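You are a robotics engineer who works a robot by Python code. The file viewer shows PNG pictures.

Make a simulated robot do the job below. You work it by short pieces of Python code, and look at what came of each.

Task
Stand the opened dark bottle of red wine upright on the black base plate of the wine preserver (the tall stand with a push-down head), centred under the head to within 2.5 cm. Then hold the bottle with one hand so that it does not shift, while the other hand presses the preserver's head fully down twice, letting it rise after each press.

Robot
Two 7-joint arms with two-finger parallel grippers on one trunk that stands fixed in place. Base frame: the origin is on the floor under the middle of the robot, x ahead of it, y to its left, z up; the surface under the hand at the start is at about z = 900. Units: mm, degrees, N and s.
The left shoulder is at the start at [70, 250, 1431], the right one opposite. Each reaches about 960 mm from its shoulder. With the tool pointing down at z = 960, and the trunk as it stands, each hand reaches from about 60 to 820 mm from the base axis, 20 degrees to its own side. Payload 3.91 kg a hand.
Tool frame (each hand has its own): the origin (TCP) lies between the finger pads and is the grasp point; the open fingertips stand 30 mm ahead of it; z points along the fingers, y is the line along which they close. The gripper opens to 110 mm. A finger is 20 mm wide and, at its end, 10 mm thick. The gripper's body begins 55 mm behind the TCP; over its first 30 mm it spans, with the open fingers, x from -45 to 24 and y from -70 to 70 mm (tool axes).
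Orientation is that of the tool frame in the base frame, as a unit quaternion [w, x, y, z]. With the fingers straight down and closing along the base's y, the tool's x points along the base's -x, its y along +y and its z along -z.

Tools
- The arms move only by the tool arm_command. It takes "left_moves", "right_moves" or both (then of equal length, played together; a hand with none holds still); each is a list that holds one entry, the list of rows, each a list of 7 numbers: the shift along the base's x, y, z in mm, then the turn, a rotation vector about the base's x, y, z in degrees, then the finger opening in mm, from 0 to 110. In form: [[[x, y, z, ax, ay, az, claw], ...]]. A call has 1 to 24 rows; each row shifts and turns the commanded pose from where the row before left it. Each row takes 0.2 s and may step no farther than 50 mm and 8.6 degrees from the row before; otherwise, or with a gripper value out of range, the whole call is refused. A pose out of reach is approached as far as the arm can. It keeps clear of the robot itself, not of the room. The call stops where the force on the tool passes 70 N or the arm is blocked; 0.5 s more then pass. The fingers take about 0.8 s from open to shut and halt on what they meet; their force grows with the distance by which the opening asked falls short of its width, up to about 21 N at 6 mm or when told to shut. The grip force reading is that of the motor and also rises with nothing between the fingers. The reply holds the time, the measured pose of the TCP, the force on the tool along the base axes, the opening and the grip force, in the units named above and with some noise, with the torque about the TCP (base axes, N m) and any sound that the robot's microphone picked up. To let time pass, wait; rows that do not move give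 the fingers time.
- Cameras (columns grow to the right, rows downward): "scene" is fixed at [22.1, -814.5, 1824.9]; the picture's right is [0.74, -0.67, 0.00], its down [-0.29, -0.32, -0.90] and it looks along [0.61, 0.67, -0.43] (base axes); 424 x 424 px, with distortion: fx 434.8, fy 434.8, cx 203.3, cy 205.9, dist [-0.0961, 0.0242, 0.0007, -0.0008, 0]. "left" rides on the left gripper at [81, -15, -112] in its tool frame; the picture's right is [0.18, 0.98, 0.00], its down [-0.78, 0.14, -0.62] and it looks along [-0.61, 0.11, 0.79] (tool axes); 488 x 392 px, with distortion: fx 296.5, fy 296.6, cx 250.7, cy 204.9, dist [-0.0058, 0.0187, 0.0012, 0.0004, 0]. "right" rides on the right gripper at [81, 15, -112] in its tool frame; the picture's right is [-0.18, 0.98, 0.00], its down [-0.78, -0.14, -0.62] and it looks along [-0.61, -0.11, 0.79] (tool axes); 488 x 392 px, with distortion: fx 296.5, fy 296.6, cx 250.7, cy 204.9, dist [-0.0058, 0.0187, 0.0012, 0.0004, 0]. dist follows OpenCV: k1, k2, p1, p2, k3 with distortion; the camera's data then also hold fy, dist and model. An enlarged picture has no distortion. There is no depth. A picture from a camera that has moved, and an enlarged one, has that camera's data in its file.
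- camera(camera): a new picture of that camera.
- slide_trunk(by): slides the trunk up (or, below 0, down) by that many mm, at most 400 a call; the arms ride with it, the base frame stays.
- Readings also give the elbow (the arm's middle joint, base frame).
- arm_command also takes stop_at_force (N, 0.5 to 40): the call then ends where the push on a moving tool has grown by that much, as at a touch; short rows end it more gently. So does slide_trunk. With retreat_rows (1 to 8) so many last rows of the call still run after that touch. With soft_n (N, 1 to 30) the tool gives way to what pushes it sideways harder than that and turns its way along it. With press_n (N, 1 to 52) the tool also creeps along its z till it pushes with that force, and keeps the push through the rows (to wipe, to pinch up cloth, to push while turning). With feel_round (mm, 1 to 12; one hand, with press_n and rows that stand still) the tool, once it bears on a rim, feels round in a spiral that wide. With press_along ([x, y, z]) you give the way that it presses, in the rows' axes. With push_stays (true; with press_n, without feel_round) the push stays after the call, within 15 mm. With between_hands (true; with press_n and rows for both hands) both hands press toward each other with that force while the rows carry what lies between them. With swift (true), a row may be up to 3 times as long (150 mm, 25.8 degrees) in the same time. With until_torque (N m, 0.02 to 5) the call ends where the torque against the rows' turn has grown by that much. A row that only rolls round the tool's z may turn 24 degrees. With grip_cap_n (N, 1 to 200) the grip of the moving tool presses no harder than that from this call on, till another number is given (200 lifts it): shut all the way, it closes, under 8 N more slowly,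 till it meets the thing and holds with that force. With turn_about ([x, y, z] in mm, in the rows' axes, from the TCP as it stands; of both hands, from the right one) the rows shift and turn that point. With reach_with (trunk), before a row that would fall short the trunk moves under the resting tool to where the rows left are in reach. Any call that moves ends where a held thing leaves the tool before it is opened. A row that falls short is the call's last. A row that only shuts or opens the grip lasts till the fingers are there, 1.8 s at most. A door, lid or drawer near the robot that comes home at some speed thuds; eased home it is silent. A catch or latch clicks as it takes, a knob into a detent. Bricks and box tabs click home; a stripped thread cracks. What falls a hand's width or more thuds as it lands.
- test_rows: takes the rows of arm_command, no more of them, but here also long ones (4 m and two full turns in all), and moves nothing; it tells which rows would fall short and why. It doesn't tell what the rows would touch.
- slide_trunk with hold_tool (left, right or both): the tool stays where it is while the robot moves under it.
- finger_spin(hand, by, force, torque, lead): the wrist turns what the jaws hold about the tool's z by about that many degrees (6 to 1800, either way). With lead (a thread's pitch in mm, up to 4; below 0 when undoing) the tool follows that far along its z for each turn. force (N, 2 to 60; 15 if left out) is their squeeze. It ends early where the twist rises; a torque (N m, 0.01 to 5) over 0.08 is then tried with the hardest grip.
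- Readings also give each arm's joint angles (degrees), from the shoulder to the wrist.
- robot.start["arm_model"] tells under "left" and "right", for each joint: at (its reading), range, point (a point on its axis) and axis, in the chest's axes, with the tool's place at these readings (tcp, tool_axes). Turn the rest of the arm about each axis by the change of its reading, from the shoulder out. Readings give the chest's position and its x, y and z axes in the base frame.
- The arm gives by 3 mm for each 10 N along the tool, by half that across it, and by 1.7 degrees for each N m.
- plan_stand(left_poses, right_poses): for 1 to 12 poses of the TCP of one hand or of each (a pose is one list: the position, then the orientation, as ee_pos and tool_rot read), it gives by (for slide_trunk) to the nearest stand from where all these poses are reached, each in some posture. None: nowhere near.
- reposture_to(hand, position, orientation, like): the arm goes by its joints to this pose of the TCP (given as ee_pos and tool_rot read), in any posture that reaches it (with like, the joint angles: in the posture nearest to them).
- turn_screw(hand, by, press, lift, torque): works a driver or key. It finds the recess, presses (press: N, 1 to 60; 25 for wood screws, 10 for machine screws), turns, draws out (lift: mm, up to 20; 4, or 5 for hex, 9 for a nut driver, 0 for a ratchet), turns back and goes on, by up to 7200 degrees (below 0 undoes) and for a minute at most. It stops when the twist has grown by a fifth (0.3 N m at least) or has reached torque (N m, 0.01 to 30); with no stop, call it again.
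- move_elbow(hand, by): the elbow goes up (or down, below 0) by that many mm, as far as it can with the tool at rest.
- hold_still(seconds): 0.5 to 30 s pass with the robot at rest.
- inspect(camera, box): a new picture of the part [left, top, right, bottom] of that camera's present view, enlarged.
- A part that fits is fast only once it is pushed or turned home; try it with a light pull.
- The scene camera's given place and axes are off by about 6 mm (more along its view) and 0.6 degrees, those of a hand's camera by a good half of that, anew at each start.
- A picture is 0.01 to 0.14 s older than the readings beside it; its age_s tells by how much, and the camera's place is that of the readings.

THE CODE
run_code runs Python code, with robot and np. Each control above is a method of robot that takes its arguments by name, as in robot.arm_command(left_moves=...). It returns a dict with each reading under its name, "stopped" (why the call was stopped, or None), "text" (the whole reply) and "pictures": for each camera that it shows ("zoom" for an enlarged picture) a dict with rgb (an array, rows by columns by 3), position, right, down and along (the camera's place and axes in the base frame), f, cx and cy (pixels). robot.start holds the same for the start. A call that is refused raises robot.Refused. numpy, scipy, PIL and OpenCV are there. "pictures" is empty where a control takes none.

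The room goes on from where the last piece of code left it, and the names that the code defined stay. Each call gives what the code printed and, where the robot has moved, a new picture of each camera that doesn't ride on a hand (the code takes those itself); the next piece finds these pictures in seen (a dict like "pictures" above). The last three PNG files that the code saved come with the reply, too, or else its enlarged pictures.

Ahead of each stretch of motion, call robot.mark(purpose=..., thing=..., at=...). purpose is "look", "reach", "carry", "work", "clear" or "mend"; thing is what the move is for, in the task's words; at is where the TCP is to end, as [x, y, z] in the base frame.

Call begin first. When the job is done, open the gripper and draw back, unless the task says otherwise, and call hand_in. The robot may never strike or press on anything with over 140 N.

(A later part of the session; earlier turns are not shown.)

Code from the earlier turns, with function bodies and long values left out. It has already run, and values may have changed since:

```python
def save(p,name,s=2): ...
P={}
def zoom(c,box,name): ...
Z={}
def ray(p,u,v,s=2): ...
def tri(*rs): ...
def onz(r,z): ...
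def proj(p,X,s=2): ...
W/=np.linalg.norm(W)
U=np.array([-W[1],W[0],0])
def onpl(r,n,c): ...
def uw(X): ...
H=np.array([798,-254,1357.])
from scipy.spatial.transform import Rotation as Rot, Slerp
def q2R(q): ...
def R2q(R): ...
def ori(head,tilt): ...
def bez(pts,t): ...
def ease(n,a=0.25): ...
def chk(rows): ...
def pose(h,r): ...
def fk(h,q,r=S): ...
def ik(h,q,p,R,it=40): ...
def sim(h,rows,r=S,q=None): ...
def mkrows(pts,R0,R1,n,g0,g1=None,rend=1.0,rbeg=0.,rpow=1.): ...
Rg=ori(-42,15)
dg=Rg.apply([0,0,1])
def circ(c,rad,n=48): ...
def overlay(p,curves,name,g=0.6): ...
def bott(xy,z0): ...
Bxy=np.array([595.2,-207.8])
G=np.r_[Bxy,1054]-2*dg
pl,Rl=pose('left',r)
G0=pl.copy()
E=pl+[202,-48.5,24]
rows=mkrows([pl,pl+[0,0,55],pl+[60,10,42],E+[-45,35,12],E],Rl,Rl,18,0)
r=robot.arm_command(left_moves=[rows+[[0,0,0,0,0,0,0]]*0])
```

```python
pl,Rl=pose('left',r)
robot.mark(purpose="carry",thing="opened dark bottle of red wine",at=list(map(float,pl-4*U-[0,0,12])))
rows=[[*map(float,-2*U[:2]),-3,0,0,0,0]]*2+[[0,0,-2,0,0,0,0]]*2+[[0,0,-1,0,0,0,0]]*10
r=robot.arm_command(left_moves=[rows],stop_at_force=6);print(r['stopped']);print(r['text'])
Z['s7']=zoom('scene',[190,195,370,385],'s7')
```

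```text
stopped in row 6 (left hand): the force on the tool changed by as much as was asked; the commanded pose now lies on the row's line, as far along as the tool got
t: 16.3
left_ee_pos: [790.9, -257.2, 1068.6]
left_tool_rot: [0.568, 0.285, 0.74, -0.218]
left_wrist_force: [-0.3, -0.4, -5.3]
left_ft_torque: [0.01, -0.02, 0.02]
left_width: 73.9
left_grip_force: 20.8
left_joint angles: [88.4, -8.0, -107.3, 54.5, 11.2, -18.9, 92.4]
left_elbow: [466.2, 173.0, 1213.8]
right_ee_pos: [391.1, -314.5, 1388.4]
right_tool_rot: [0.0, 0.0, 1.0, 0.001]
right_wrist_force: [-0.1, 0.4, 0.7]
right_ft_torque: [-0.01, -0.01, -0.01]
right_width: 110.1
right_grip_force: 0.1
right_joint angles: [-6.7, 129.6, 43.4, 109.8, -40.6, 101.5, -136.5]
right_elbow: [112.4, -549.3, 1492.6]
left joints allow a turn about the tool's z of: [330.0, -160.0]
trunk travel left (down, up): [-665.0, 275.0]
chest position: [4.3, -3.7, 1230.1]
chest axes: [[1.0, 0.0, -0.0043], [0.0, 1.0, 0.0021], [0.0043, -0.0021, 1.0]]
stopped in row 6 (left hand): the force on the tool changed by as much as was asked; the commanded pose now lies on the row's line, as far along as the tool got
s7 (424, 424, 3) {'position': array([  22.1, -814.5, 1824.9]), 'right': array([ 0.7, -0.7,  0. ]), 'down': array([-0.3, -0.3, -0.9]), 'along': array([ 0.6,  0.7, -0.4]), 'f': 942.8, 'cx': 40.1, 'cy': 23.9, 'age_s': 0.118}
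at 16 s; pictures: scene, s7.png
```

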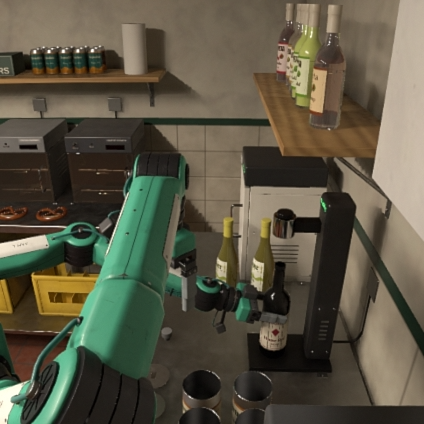

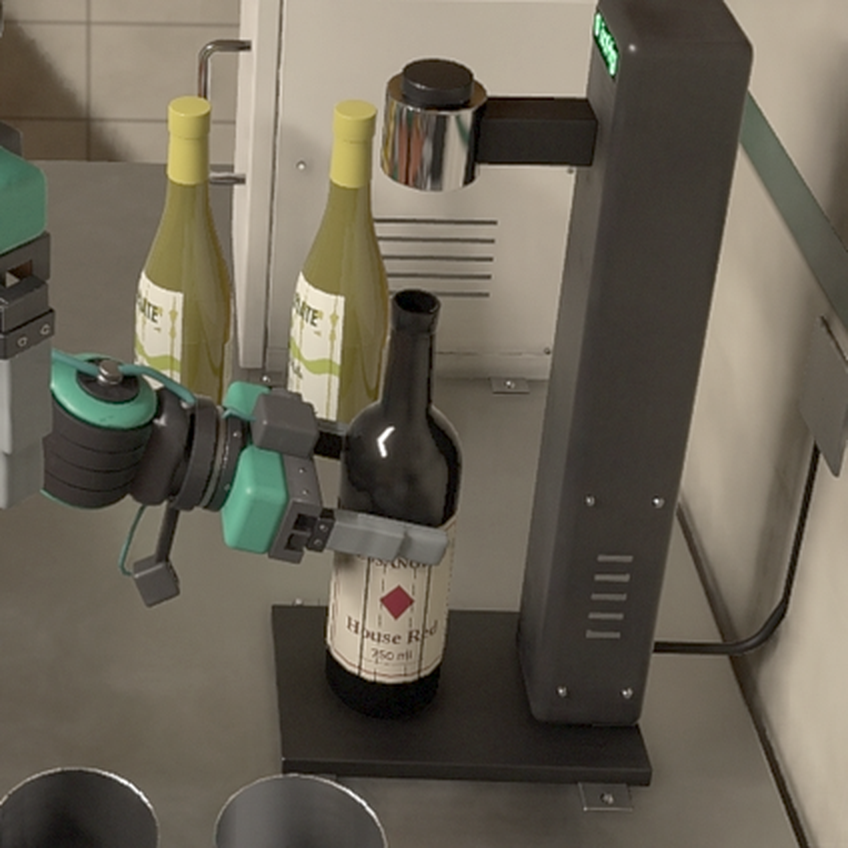

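```python
Hc=374*U+745*W+[0,0,1357];print(Hc)
Rp=ori(-8,34);dp=Rp.apply([0,0,1]);tip=Rp.apply([10,0,30]);print(tip)
T=Hc-tip;hd=np.r_[dp[:2],0]/np.linalg.norm(dp[:2])
PP=T-60*hd+[0,0,28]
pr,Rr=pose('right',r)
rowsR=mkrows([pr,pr+[130,25,30],PP-70*hd+[0,0,5],PP],Rr,Rp,13,110,0);chk(rowsR)
rowsL=[[0,0,-0.6,0,0,0,0]]*2+[[0]*7]*11
t=robot.test_rows(right_moves=[rowsR+[[*map(float,60*hd),0,0,0,0],[0,0,-60,0,0,0,0],[0,0,-70,0,0,0,0]]])['text'];print(t)
if 'every row' in t:
    robot.mark(purpose="reach",thing="preserver's head",at=list(map(float,PP)))
    r=robot.arm_command(left_moves=[rowsL],right_moves=[rowsR]);print(r['text'])
    P['right5']=robot.camera(camera='right')['pictures']['right'];overlay(P['right5'],[circ(Hc,20),circ(Hc-[0,0,57],28)]+bott(Hc[:2],914),'right.png')
    Z['s8']=zoom('scene',[160,110,370,320],'s8')
```

```text
[ 793.1 -256.7 1357. ]
[ 19.1  -2.7 -25.1]
13 max step 34.2 max turn 5.8
every row is in reach
t: 20.1
left_ee_pos: [791.2, -257.2, 1068.6]
left_tool_rot: [0.568, 0.286, 0.741, -0.218]
left_wrist_force: [0.5, -0.6, -2.9]
left_ft_torque: [0.02, -0.01, 0.0]
left_width: 73.9
left_grip_force: 21.3
left_joint angles: [88.3, -8.1, -107.3, 54.4, 11.2, -19.0, 92.3]
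left_elbow: [466.2, 173.0, 1213.8]
right_ee_pos: [712.6, -245.3, 1410.6]
right_tool_rot: [0.466, 0.063, 0.882, -0.033]
right_wrist_force: [-0.2, -0.2, -0.3]
right_ft_torque: [-0.03, 0.0, -0.01]
right_width: 0.0
right_grip_force: 15.3
right_joint angles: [-38.1, 143.5, 59.5, 92.5, -99.2, 63.3, -115.0]
right_elbow: [283.7, -473.4, 1486.2]
left joints allow a turn about the tool's z of: [330.0, -160.0]
right joints allow a turn about the tool's z of: [290.0, -50.0]
trunk travel left (down, up): [-665.0, 275.0]
chest position: [6.8, -2.0, 1230.9]
chest axes: [[1.0, 0.0, -0.0047], [0.0, 1.0, 0.0016], [0.0047, -0.0016, 1.0]]
s8 (424, 424, 3) {'position': array([  22.1, -814.5, 1824.9]), 'right': array([ 0.7, -0.7,  0. ]), 'down': array([-0.3, -0.3, -0.9]), 'along': array([ 0.6,  0.7, -0.4]), 'f': 860.0, 'cx': 86.5, 'cy': 193.5, 'age_s': 0.093}
at 20 s; pictures: scene, right.png, s8.png
```

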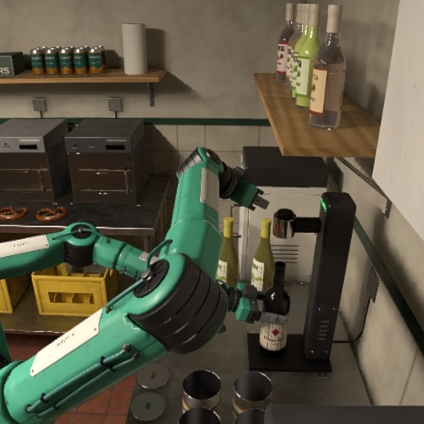

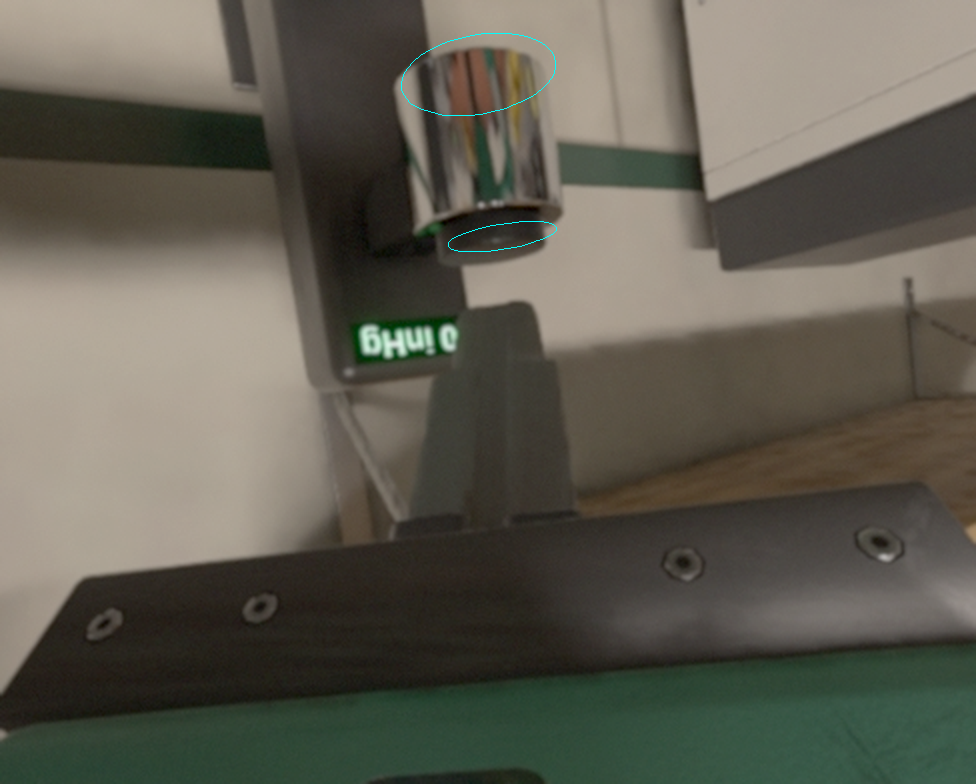

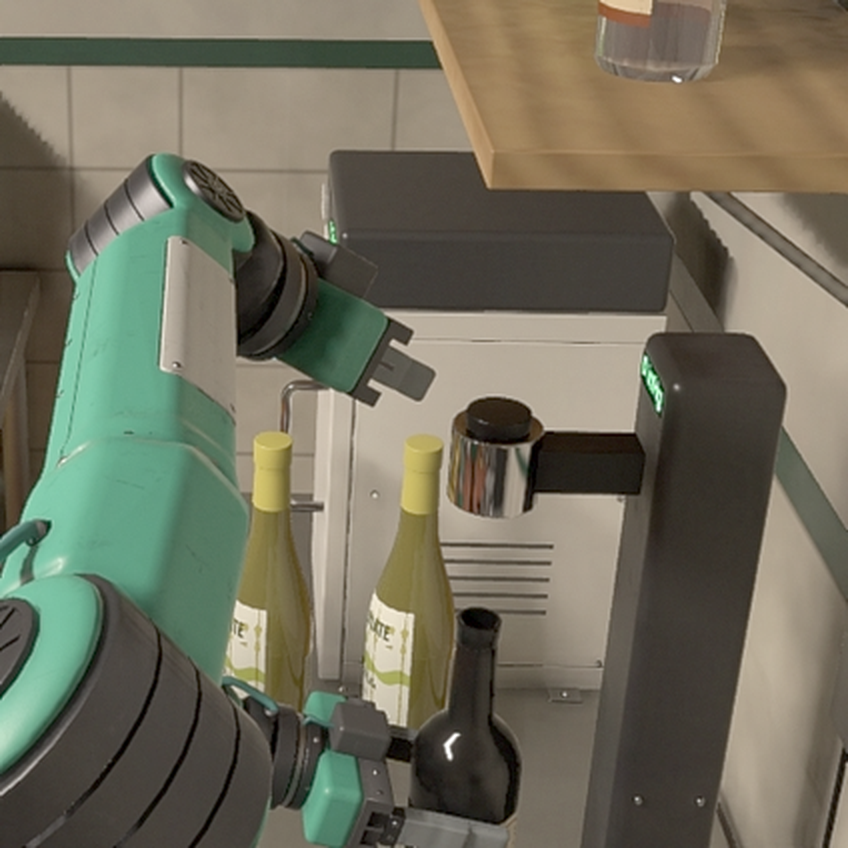

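```python
pr,Rr=pose('right',r)
print('tip proj',proj(P['right5'],pr+Rr.apply([10,0,30])),proj(Z['s8'],pr+Rr.apply([[10,0,30],[-10,0,30]])))
X,e=tri(ray(P['right5'],493,250),ray(Z['l2'],397,381),ray(Z['s1'],245,262));print(X,e,uw(X))
X,e=tri(ray(P['right5'],493,250),ray(Z['l2'],397,381));print(X,e,uw(X))
print(uw(pose('left',r)[0]))
```

```text
tip proj [[493.8 294.3]] [[421.8 400.7]
 [438.3 370.3]]
[ 795.8 -256.7 1358.8] [4.8 4.8 1.1] [ 375.9  746.9 1358.8]
[ 797.  -257.5 1357.5] [4.8 4.8] [ 376.2  748.3 1357.5]
[ 372.3  744.  1068.6]
at 20 s; pictures: none, as the robot has not moved
```

```python
Hc=np.array([796,-259,1358.]);T=Hc-tip+2*hd
HV=T+[0,0,8]
robot.mark(purpose="reach",thing="preserver's head",at=list(map(float,HV)))
rowsR=mkrows([pr,HV+[0,0,20],HV],Rr,Rp,6,0);chk(rowsR)
r=robot.arm_command(right_moves=[rowsR],left_moves=[[[0,0,-0.4,0,0,0,0]]*2+[[0]*7]*4])
def brief(r): print(r['t'],r['stopped'],'\n R',r['right_ee_pos'],r['right_wrist_force'],r.get('right_mean force'),r['right_ft_torque'],'\n L',r['left_ee_pos'],r['left_wrist_force'],r['left_width'],[l for l in r['text'].split('\n') if 'sound' in l or 'heard' in l or 'micro' in l])
brief(r)
if r['stopped'] is None:
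    robot.mark(purpose="work",thing="preserver's head",at=list(map(float,T-[0,0,90])))
    r=robot.arm_command(right_moves=[[[0,0,-5,0,0,0,0]]*23],stop_at_force=30);print(r['text'])
    P['right6']=robot.camera(camera='right')['pictures']['right'];overlay(P['right6'],[],'right.png')
    Z['s9']=zoom('scene',[190,185,370,385],'s9')
```

```text
6 max step 16.1 max turn 0.1
21.9 None 
 R [778.9, -258.3, 1392.7] [-0.2, 0.4, 0.6] None [0.0, 0.03, -0.02] 
 L [791.2, -256.6, 1068.7] [0.9, 0.2, 2.2] 73.9 []
t: 27.3
left_ee_pos: [790.8, -255.9, 1069.2]
left_tool_rot: [0.568, 0.285, 0.74, -0.219]
left_wrist_force: [-1.3, 0.1, -4.3]
left_ft_torque: [0.0, 0.01, -0.02]
left_width: 73.9
left_grip_force: 21.3
left_joint angles: [88.3, -8.2, -107.3, 54.3, 11.5, -18.8, 92.2]
left_elbow: [465.9, 172.4, 1213.0]
right_ee_pos: [778.4, -255.8, 1295.1]
right_tool_rot: [0.49, 0.065, 0.869, -0.032]
right_wrist_force: [-1.8, -0.4, 6.4]
right_ft_torque: [-0.03, -0.06, -0.01]
right_width: 0.0
right_grip_force: 15.5
right_joint angles: [-50.7, 143.5, 56.8, 91.4, -115.7, 53.9, -104.9]
right_elbow: [332.6, -471.1, 1433.4]
right joints allow a turn about the tool's z of: [280.0, -70.0]
trunk travel left (down, up): [-665.0, 275.0]
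chest position: [5.2, -0.9, 1229.7]
chest axes: [[1.0, -0.0001, -0.0039], [0.0001, 1.0, 0.0015], [0.0039, -0.0015, 1.0]]
stopped in row 23 (right hand): the force on the tool changed by as much as was asked; the commanded pose now lies on the row's line, as far along as the tool got
s9 (424, 424, 3) {'position': array([  22.1, -814.5, 1824.9]), 'right': array([ 0.7, -0.7,  0. ]), 'down': array([-0.3, -0.3, -0.9]), 'along': array([ 0.6,  0.7, -0.4]), 'f': 896.1, 'cx': 48.6, 'cy': 43.7, 'age_s': 0.103}
at 27 s; pictures: scene, right.png, s9.png
```

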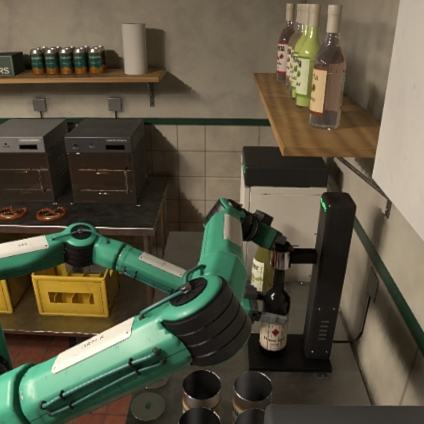

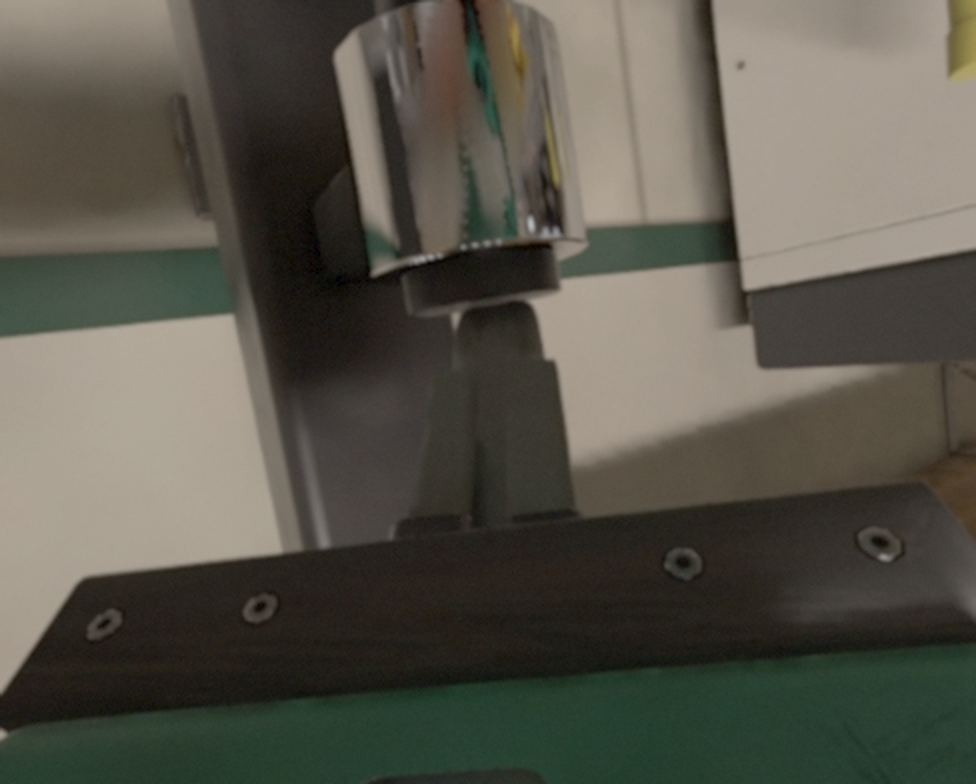

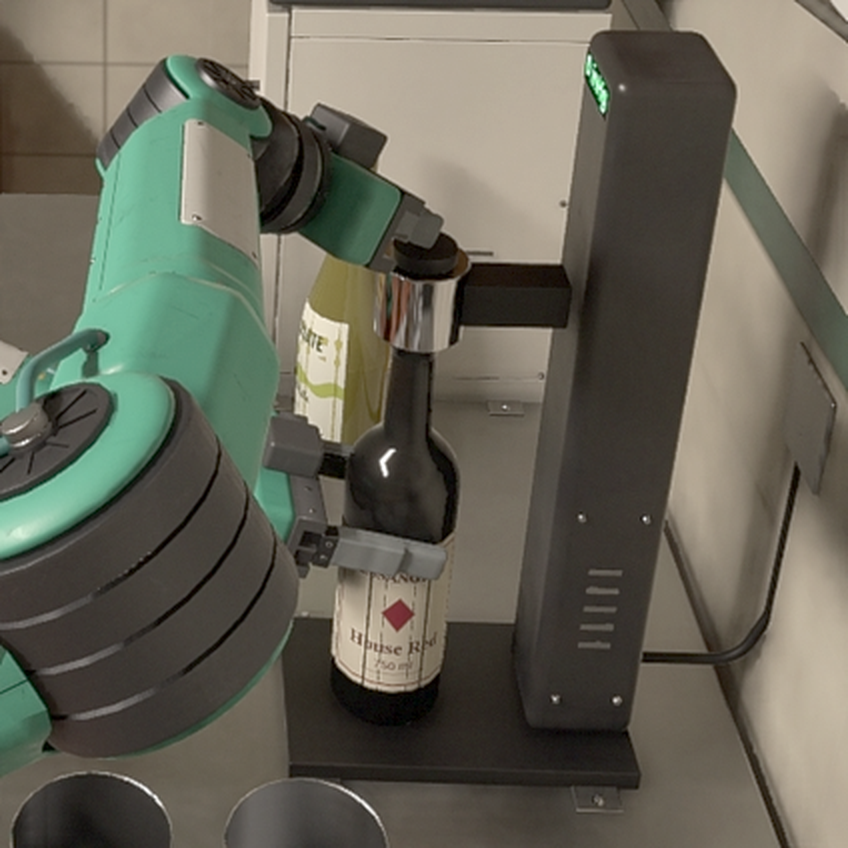

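```python
Z['d1']=zoom('scene',[305,185,345,225],'d1')
Z['s10']=zoom('scene',[250,225,320,295],'s10')
print(Rot.from_matrix(pose('right',r)[1].as_matrix()@Rp.as_matrix().T).as_rotvec(degrees=True))
print(onpl(ray(Z['s9'],571,287),U,360),onpl(ray(Z['s7'],597,120),U,360))
```

```text
d1 (424, 424, 3) {'position': array([  22.1, -814.5, 1824.9]), 'right': array([ 0.7, -0.7,  0. ]), 'down': array([-0.3, -0.3, -0.9]), 'along': array([ 0.6,  0.7, -0.4]), 'f': 4497.6, 'cx': -1058.3, 'cy': 221.9, 'age_s': 0.103}
s10 (424, 424, 3) {'position': array([  22.1, -814.5, 1824.9]), 'right': array([ 0.7, -0.7,  0. ]), 'down': array([-0.3, -0.3, -0.9]), 'along': array([ 0.6,  0.7, -0.4]), 'f': 2587.5, 'cx': -278.6, 'cy': -112.9, 'age_s': 0.103}
[ 0.1 -2.8 -0.3]
[ 845.9 -328.5 1253.6] [ 845.9 -328.4 1342. ]
at 27 s; pictures: d1.png, s10.png
```

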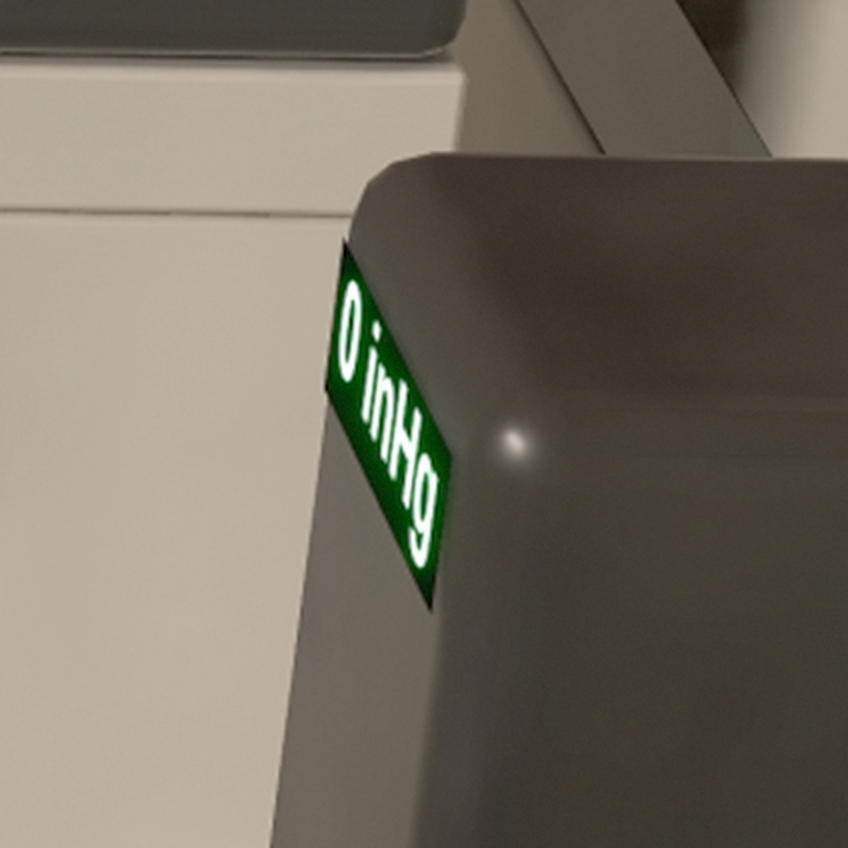

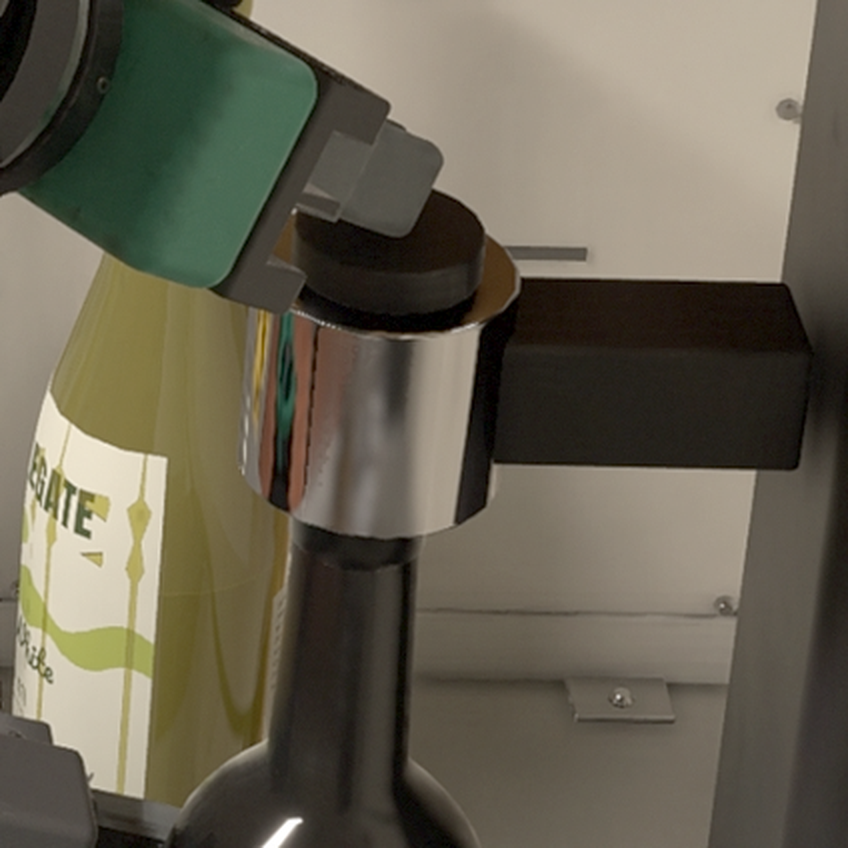

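```python
robot.mark(purpose="work",thing="preserver's head",at=[778.4,-256,1290])
r=robot.arm_command(right_moves=[[[0,0,-2,0,0,0,0]]*4+[[0]*7]*2]);brief(r);print(r['right_tool_rot'])
Z['d1']=zoom('scene',[305,185,345,225],'d1')
Z['s11']=zoom('scene',[250,225,320,295],'s11')
```

```text
28.7 None 
 R [778.1, -256.2, 1294.4] [-0.9, -1.8, 18.1] [-0.77, -1.86, 17.94] [-0.09, -0.36, -0.01] 
 L [790.6, -255.7, 1069.2] [1.7, 0.4, -5.2] 73.9 []
[0.493, 0.064, 0.867, -0.032]
d1 (424, 424, 3) {'position': array([  22.1, -814.5, 1824.9]), 'right': array([ 0.7, -0.7,  0. ]), 'down': array([-0.3, -0.3, -0.9]), 'along': array([ 0.6,  0.7, -0.4]), 'f': 4497.6, 'cx': -1058.3, 'cy': 221.9, 'age_s': 0.101}
s11 (424, 424, 3) {'position': array([  22.1, -814.5, 1824.9]), 'right': array([ 0.7, -0.7,  0. ]), 'down': array([-0.3, -0.3, -0.9]), 'along': array([ 0.6,  0.7, -0.4]), 'f': 2587.5, 'cx': -278.6, 'cy': -112.9, 'age_s': 0.101}
at 29 s; pictures: scene, d1.png, s11.png
```

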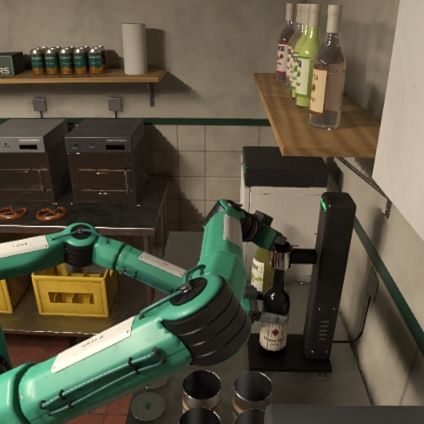

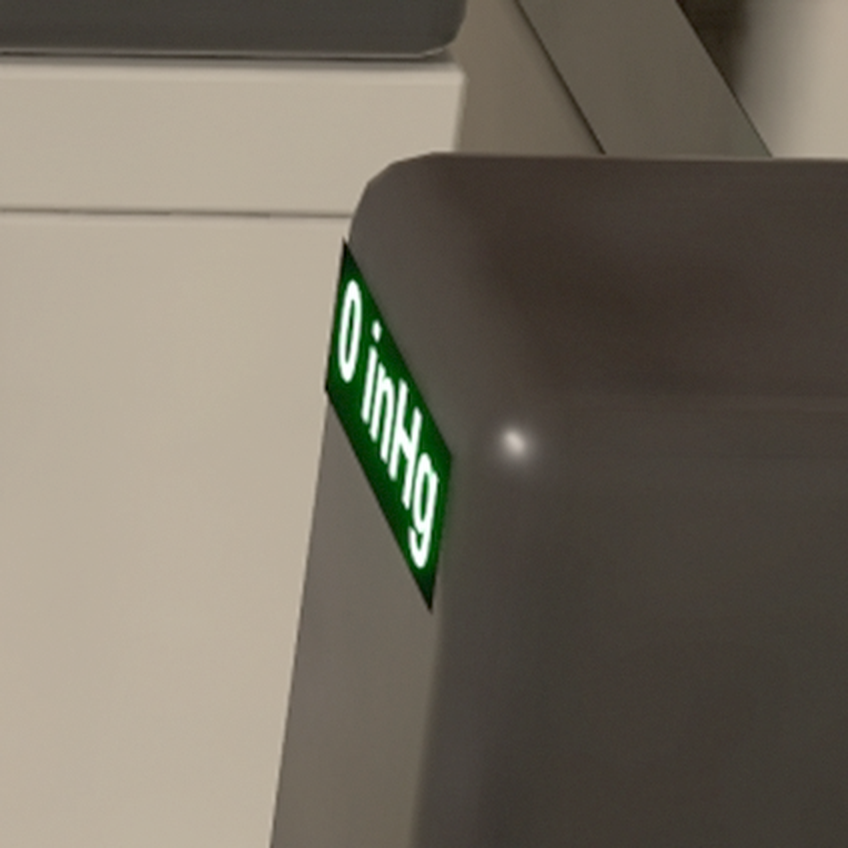

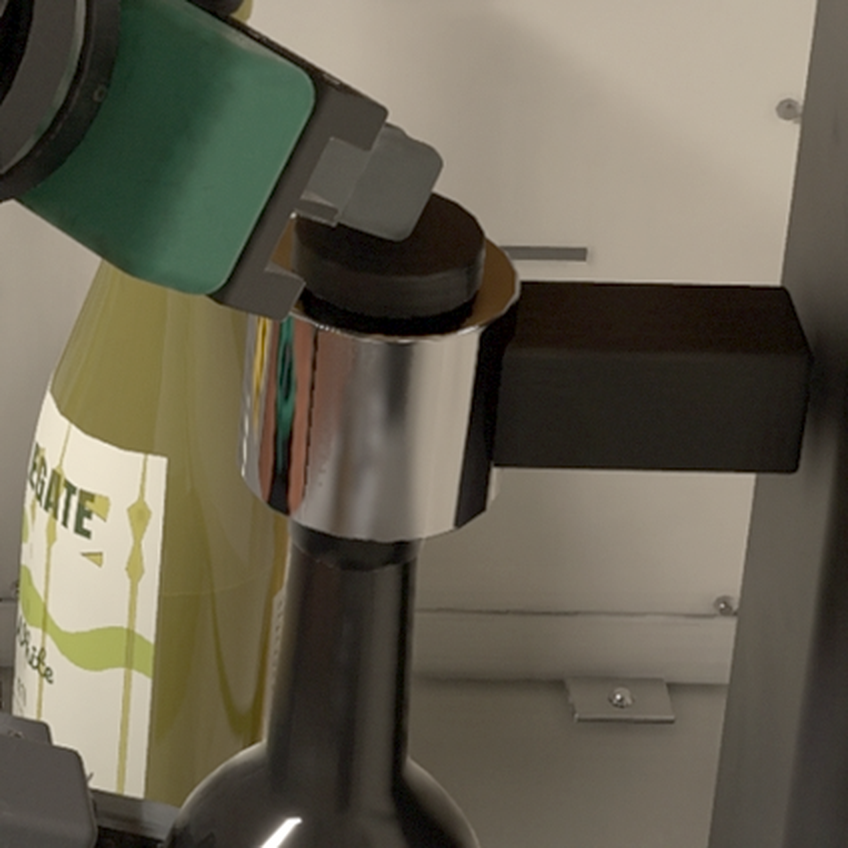

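```python
robot.mark(purpose="work",thing="preserver's head",at=list(map(float,HV)))
s=np.diff(ease(10))*108
r=robot.arm_command(right_moves=[[[0,0,float(d),0,0,0,0] for d in s]]);print(r['text'])
P['right7']=robot.camera(camera='right')['pictures']['right'];overlay(P['right7'],[],'right.png')
Z['s12']=zoom('scene',[250,175,370,295],'s12')
```

```text
t: 31.0
left_ee_pos: [791.1, -256.0, 1069.2]
left_tool_rot: [0.567, 0.286, 0.741, -0.218]
left_wrist_force: [-0.6, -0.2, -2.6]
left_ft_torque: [0.07, 0.04, -0.02]
left_width: 73.9
left_grip_force: 21.2
left_joint angles: [88.5, -8.1, -107.2, 54.7, 11.5, -19.1, 92.1]
left_elbow: [465.7, 175.5, 1211.9]
right_ee_pos: [779.3, -255.4, 1392.9]
right_tool_rot: [0.484, 0.064, 0.872, -0.031]
right_wrist_force: [-0.4, 0.1, -0.2]
right_ft_torque: [-0.02, -0.02, 0.0]
right_width: 0.0
right_grip_force: 15.1
right_joint angles: [-45.6, 146.3, 60.6, 82.5, -103.2, 57.9, -117.9]
right_elbow: [323.9, -455.5, 1461.3]
right joints allow a turn about the tool's z of: [290.0, -50.0]
trunk travel left (down, up): [-665.0, 275.0]
chest position: [6.4, -2.2, 1229.7]
chest axes: [[1.0, 0.0, -0.005], [0.0, 1.0, 0.0016], [0.005, -0.0016, 1.0]]
s12 (424, 424, 3) {'position': array([  22.1, -814.5, 1824.9]), 'right': array([ 0.7, -0.7,  0. ]), 'down': array([-0.3, -0.3, -0.9]), 'along': array([ 0.6,  0.7, -0.4]), 'f': 1498.1, 'cx': -161.3, 'cy': 109.8, 'age_s': 0.088}
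at 31 s; pictures: scene, right.png, s12.png
```

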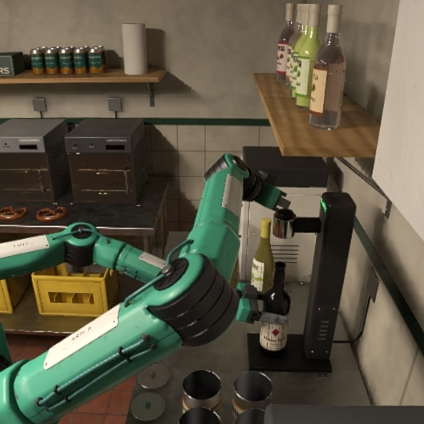

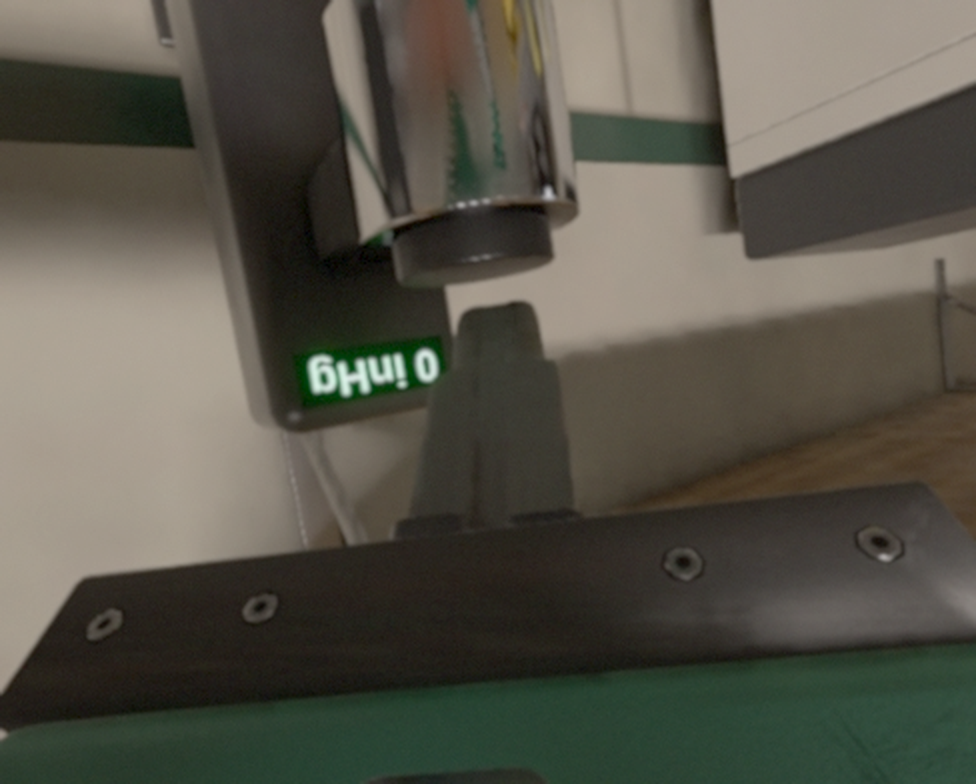

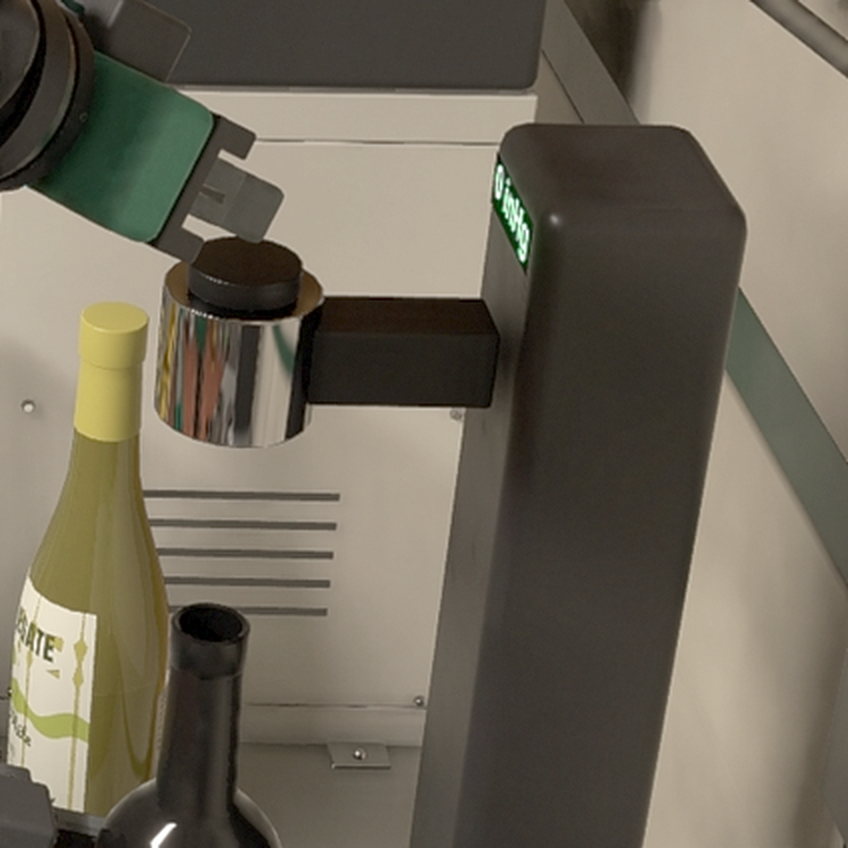

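```python
robot.mark(purpose="work",thing="preserver's head",at=[778.4,-256,1294])
st=[4,9,14,16,16,15,12,9,6,4,3,2,2];print(sum(st))
rows=[[0,0,-float(d),0,0,0,0] for d in st]+[[0]*7]*2
r=robot.arm_command(right_moves=[rows],left_moves=[[[0,0,-0.3,0,0,0,0]]*3+[[0]*7]*(len(rows)-3)]);brief(r)
Z['s13']=zoom('scene',[250,225,320,295],'s13')
if r['stopped'] is None and r['right_mean force'][2]>14 and r['right_ee_pos'][2]<1296.5:
    robot.mark(purpose="work",thing="preserver's head",at=list(map(float,HV+[0,0,6])))
    s=np.diff(ease(10))*116
    r=robot.arm_command(right_moves=[[[0,0,float(d),0,0,0,0] for d in s]]);brief(r)
    Z['s14']=zoom('scene',[190,195,370,385],'s14')
    P['right8']=robot.camera(camera='right')['pictures']['right'];overlay(P['right8'],[],'right.png')
```

```text
112
34.3 None 
 R [778.5, -255.5, 1293.4] [2.8, -0.6, 25.8] [4.6, 0.22, 25.9] [-0.09, -0.61, 0.03] 
 L [792.4, -256.2, 1068.5] [4.1, -0.8, 0.3] 73.7 []
s13 (424, 424, 3) {'position': array([  22.1, -814.5, 1824.9]), 'right': array([ 0.7, -0.7,  0. ]), 'down': array([-0.3, -0.3, -0.9]), 'along': array([ 0.6,  0.7, -0.4]), 'f': 2587.5, 'cx': -278.6, 'cy': -112.9, 'age_s': 0.117}
36.7 None 
 R [778.0, -257.3, 1396.9] [0.6, -1.1, -0.3] None [-0.01, 0.0, -0.02] 
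 L [792.4, -256.2, 1068.5] [1.1, 0.5, 1.0] 73.7 []
s14 (424, 424, 3) {'position': array([  22.1, -814.5, 1824.9]), 'right': array([ 0.7, -0.7,  0. ]), 'down': array([-0.3, -0.3, -0.9]), 'along': array([ 0.6,  0.7, -0.4]), 'f': 942.8, 'cx': 40.1, 'cy': 23.9, 'age_s': 0.113}
at 37 s; pictures: scene, s13.png, s14.png, right.png
```

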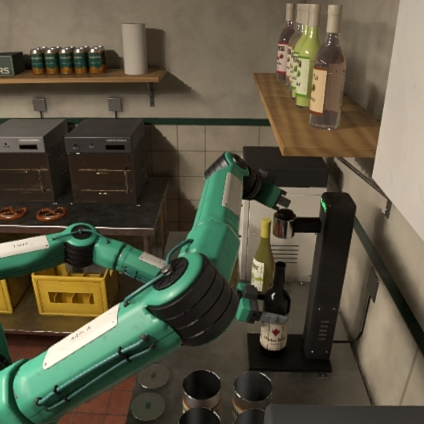

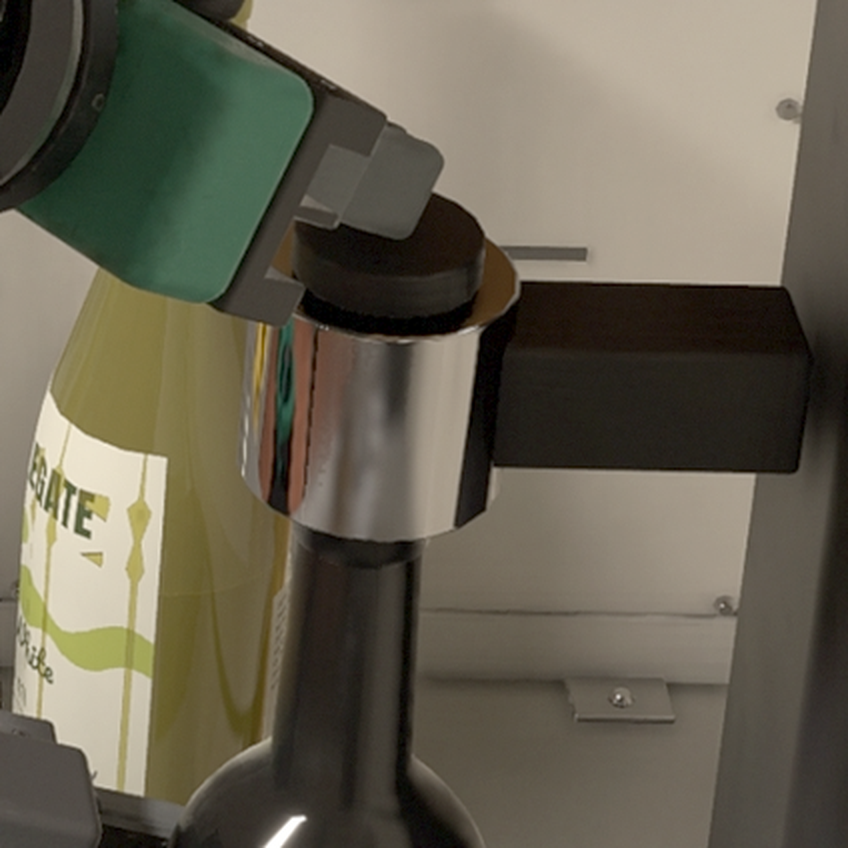

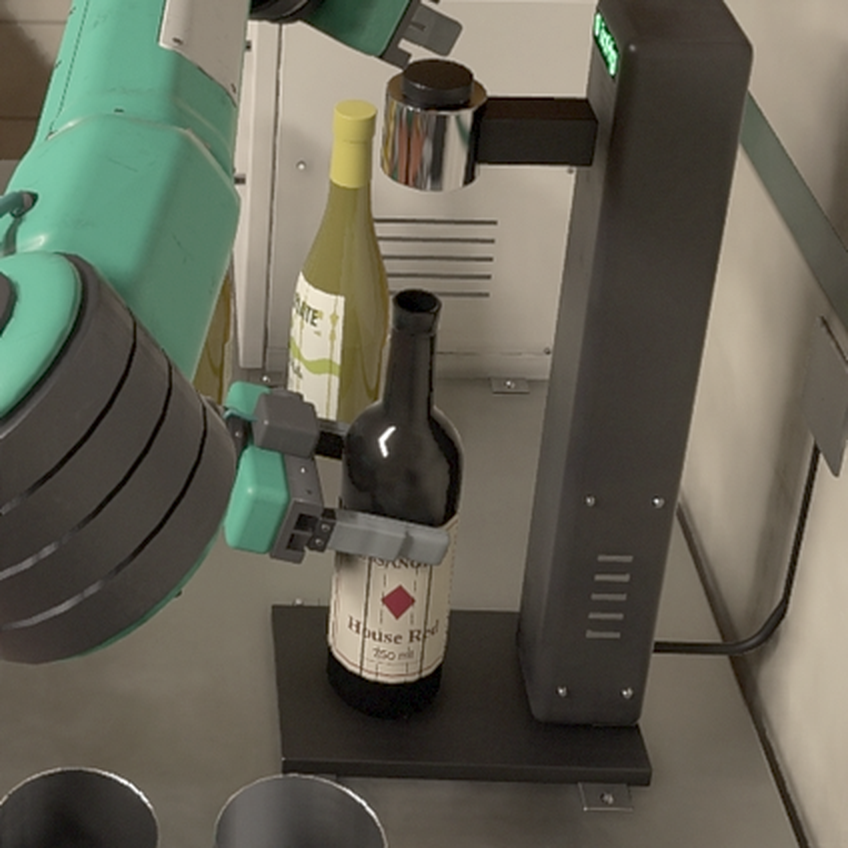

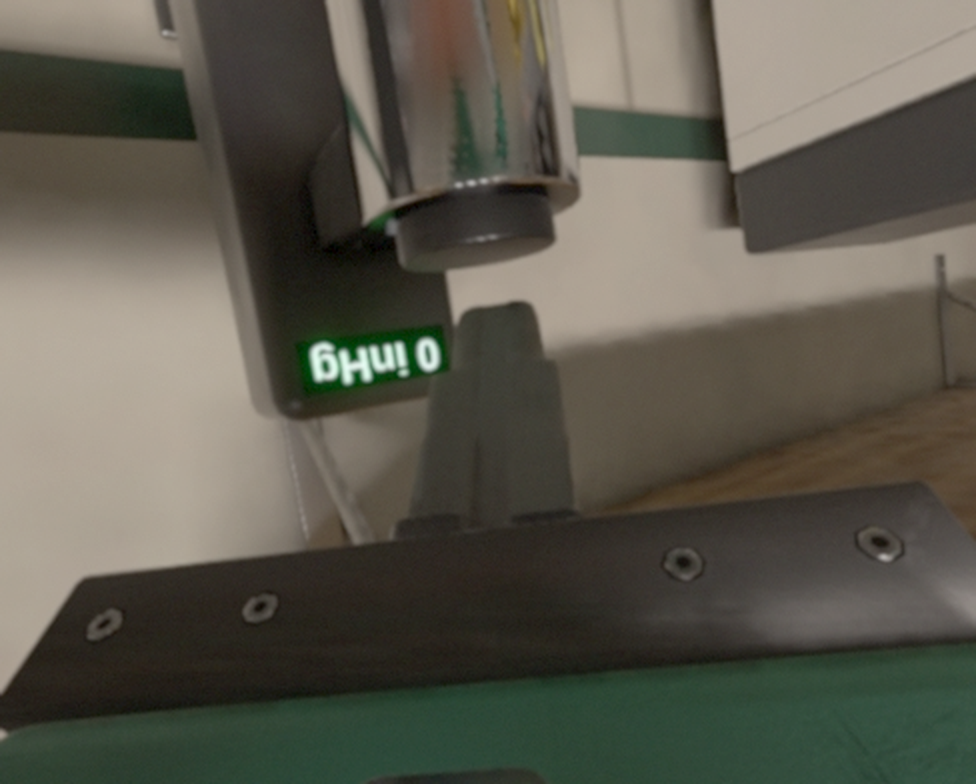

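```python
pl,Rl=pose('left',r);pr,Rr=pose('right',r)
EL=pl-150*dg;ER=pr-140*hd+[0,0,15]
robot.mark(purpose="clear",thing="opened dark bottle of red wine",at=list(map(float,EL)))
rowsL=[[0,0,0,0,0,0,g] for g in (82,96,110)]+mkrows([pl,EL],Rl,Rl,8,110)
rowsR=mkrows([pr,ER],Rr,Rr,11,0,110,rbeg=0.3)
t=robot.test_rows(left_moves=[rowsL],right_moves=[rowsR])['text'];print(t)
if 'every row' in t:
    r=robot.arm_command(left_moves=[rowsL],right_moves=[rowsR]);brief(r);print(r['right_width'])
    Z['s15']=zoom('scene',[170,185,400,424],'s15')
    for c in ['left','right']:
        P[c+'9']=robot.camera(camera=c)['pictures'][c];overlay(P[c+'9'],[circ(Hc,20)]+bott(Hc[:2],914),c+'.png')
```

```text
every row is in reach
41.2 None 
 R [640.5, -237.1, 1410.9] [-0.1, 0.4, -0.7] None [0.03, -0.01, -0.01] 
 L [685.1, -159.9, 1106.9] [-0.5, 0.9, 0.1] 109.7 []
109.6
s15 (424, 424, 3) {'position': array([  22.1, -814.5, 1824.9]), 'right': array([ 0.7, -0.7,  0. ]), 'down': array([-0.3, -0.3, -0.9]), 'along': array([ 0.6,  0.7, -0.4]), 'f': 740.9, 'cx': 65.8, 'cy': 36.4, 'age_s': 0.107}
at 41 s; pictures: scene, s15.png, left.png, right.png
```

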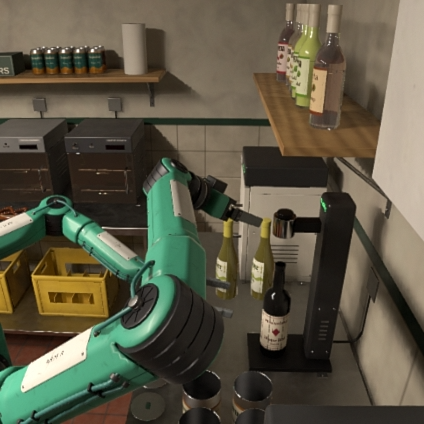

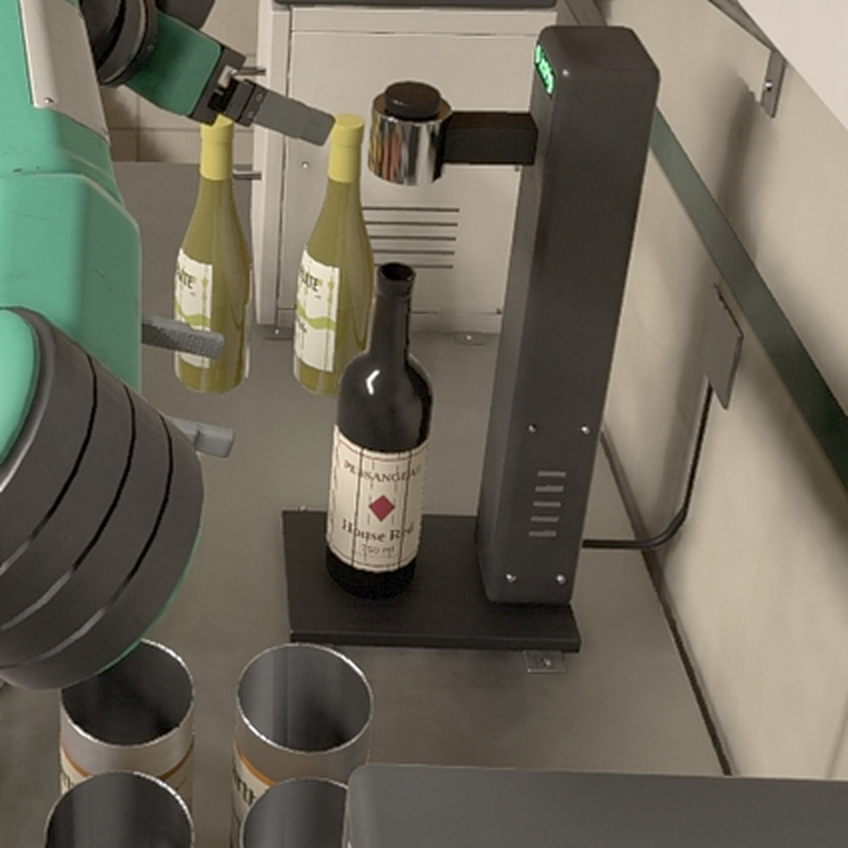

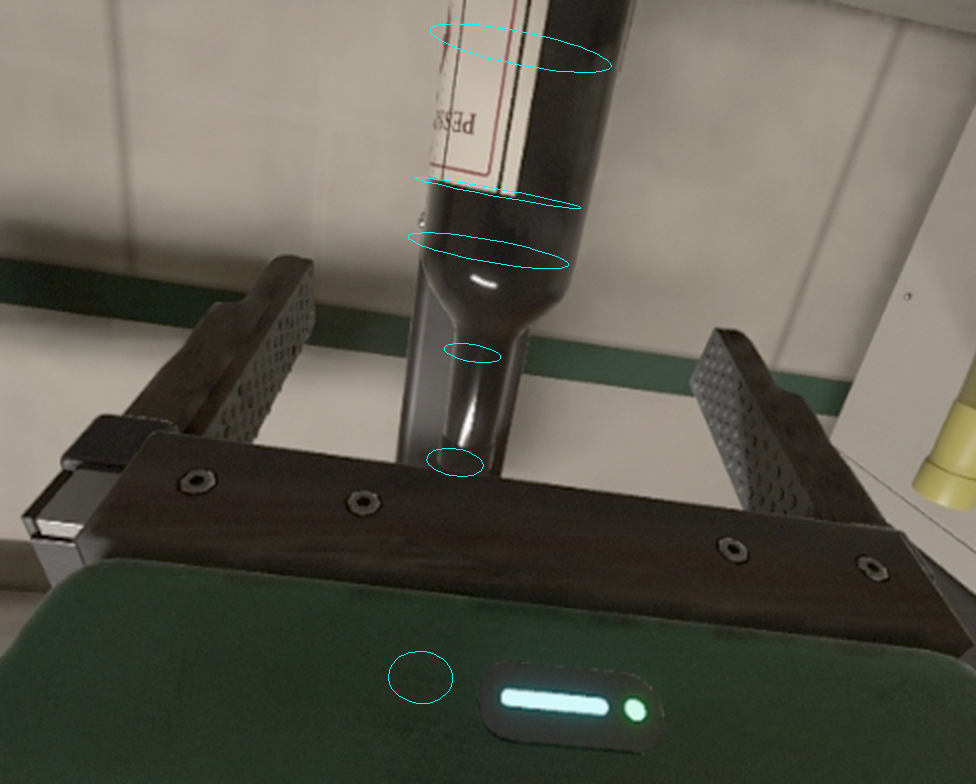

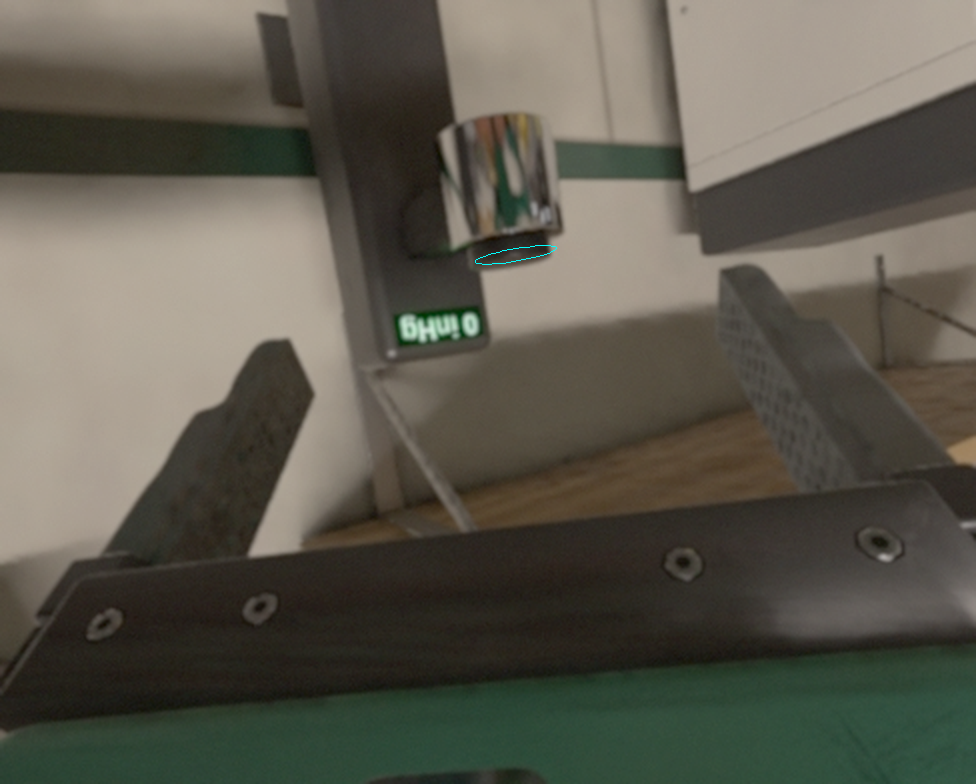

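Request:
hand_in()

```text
Handed in.
```

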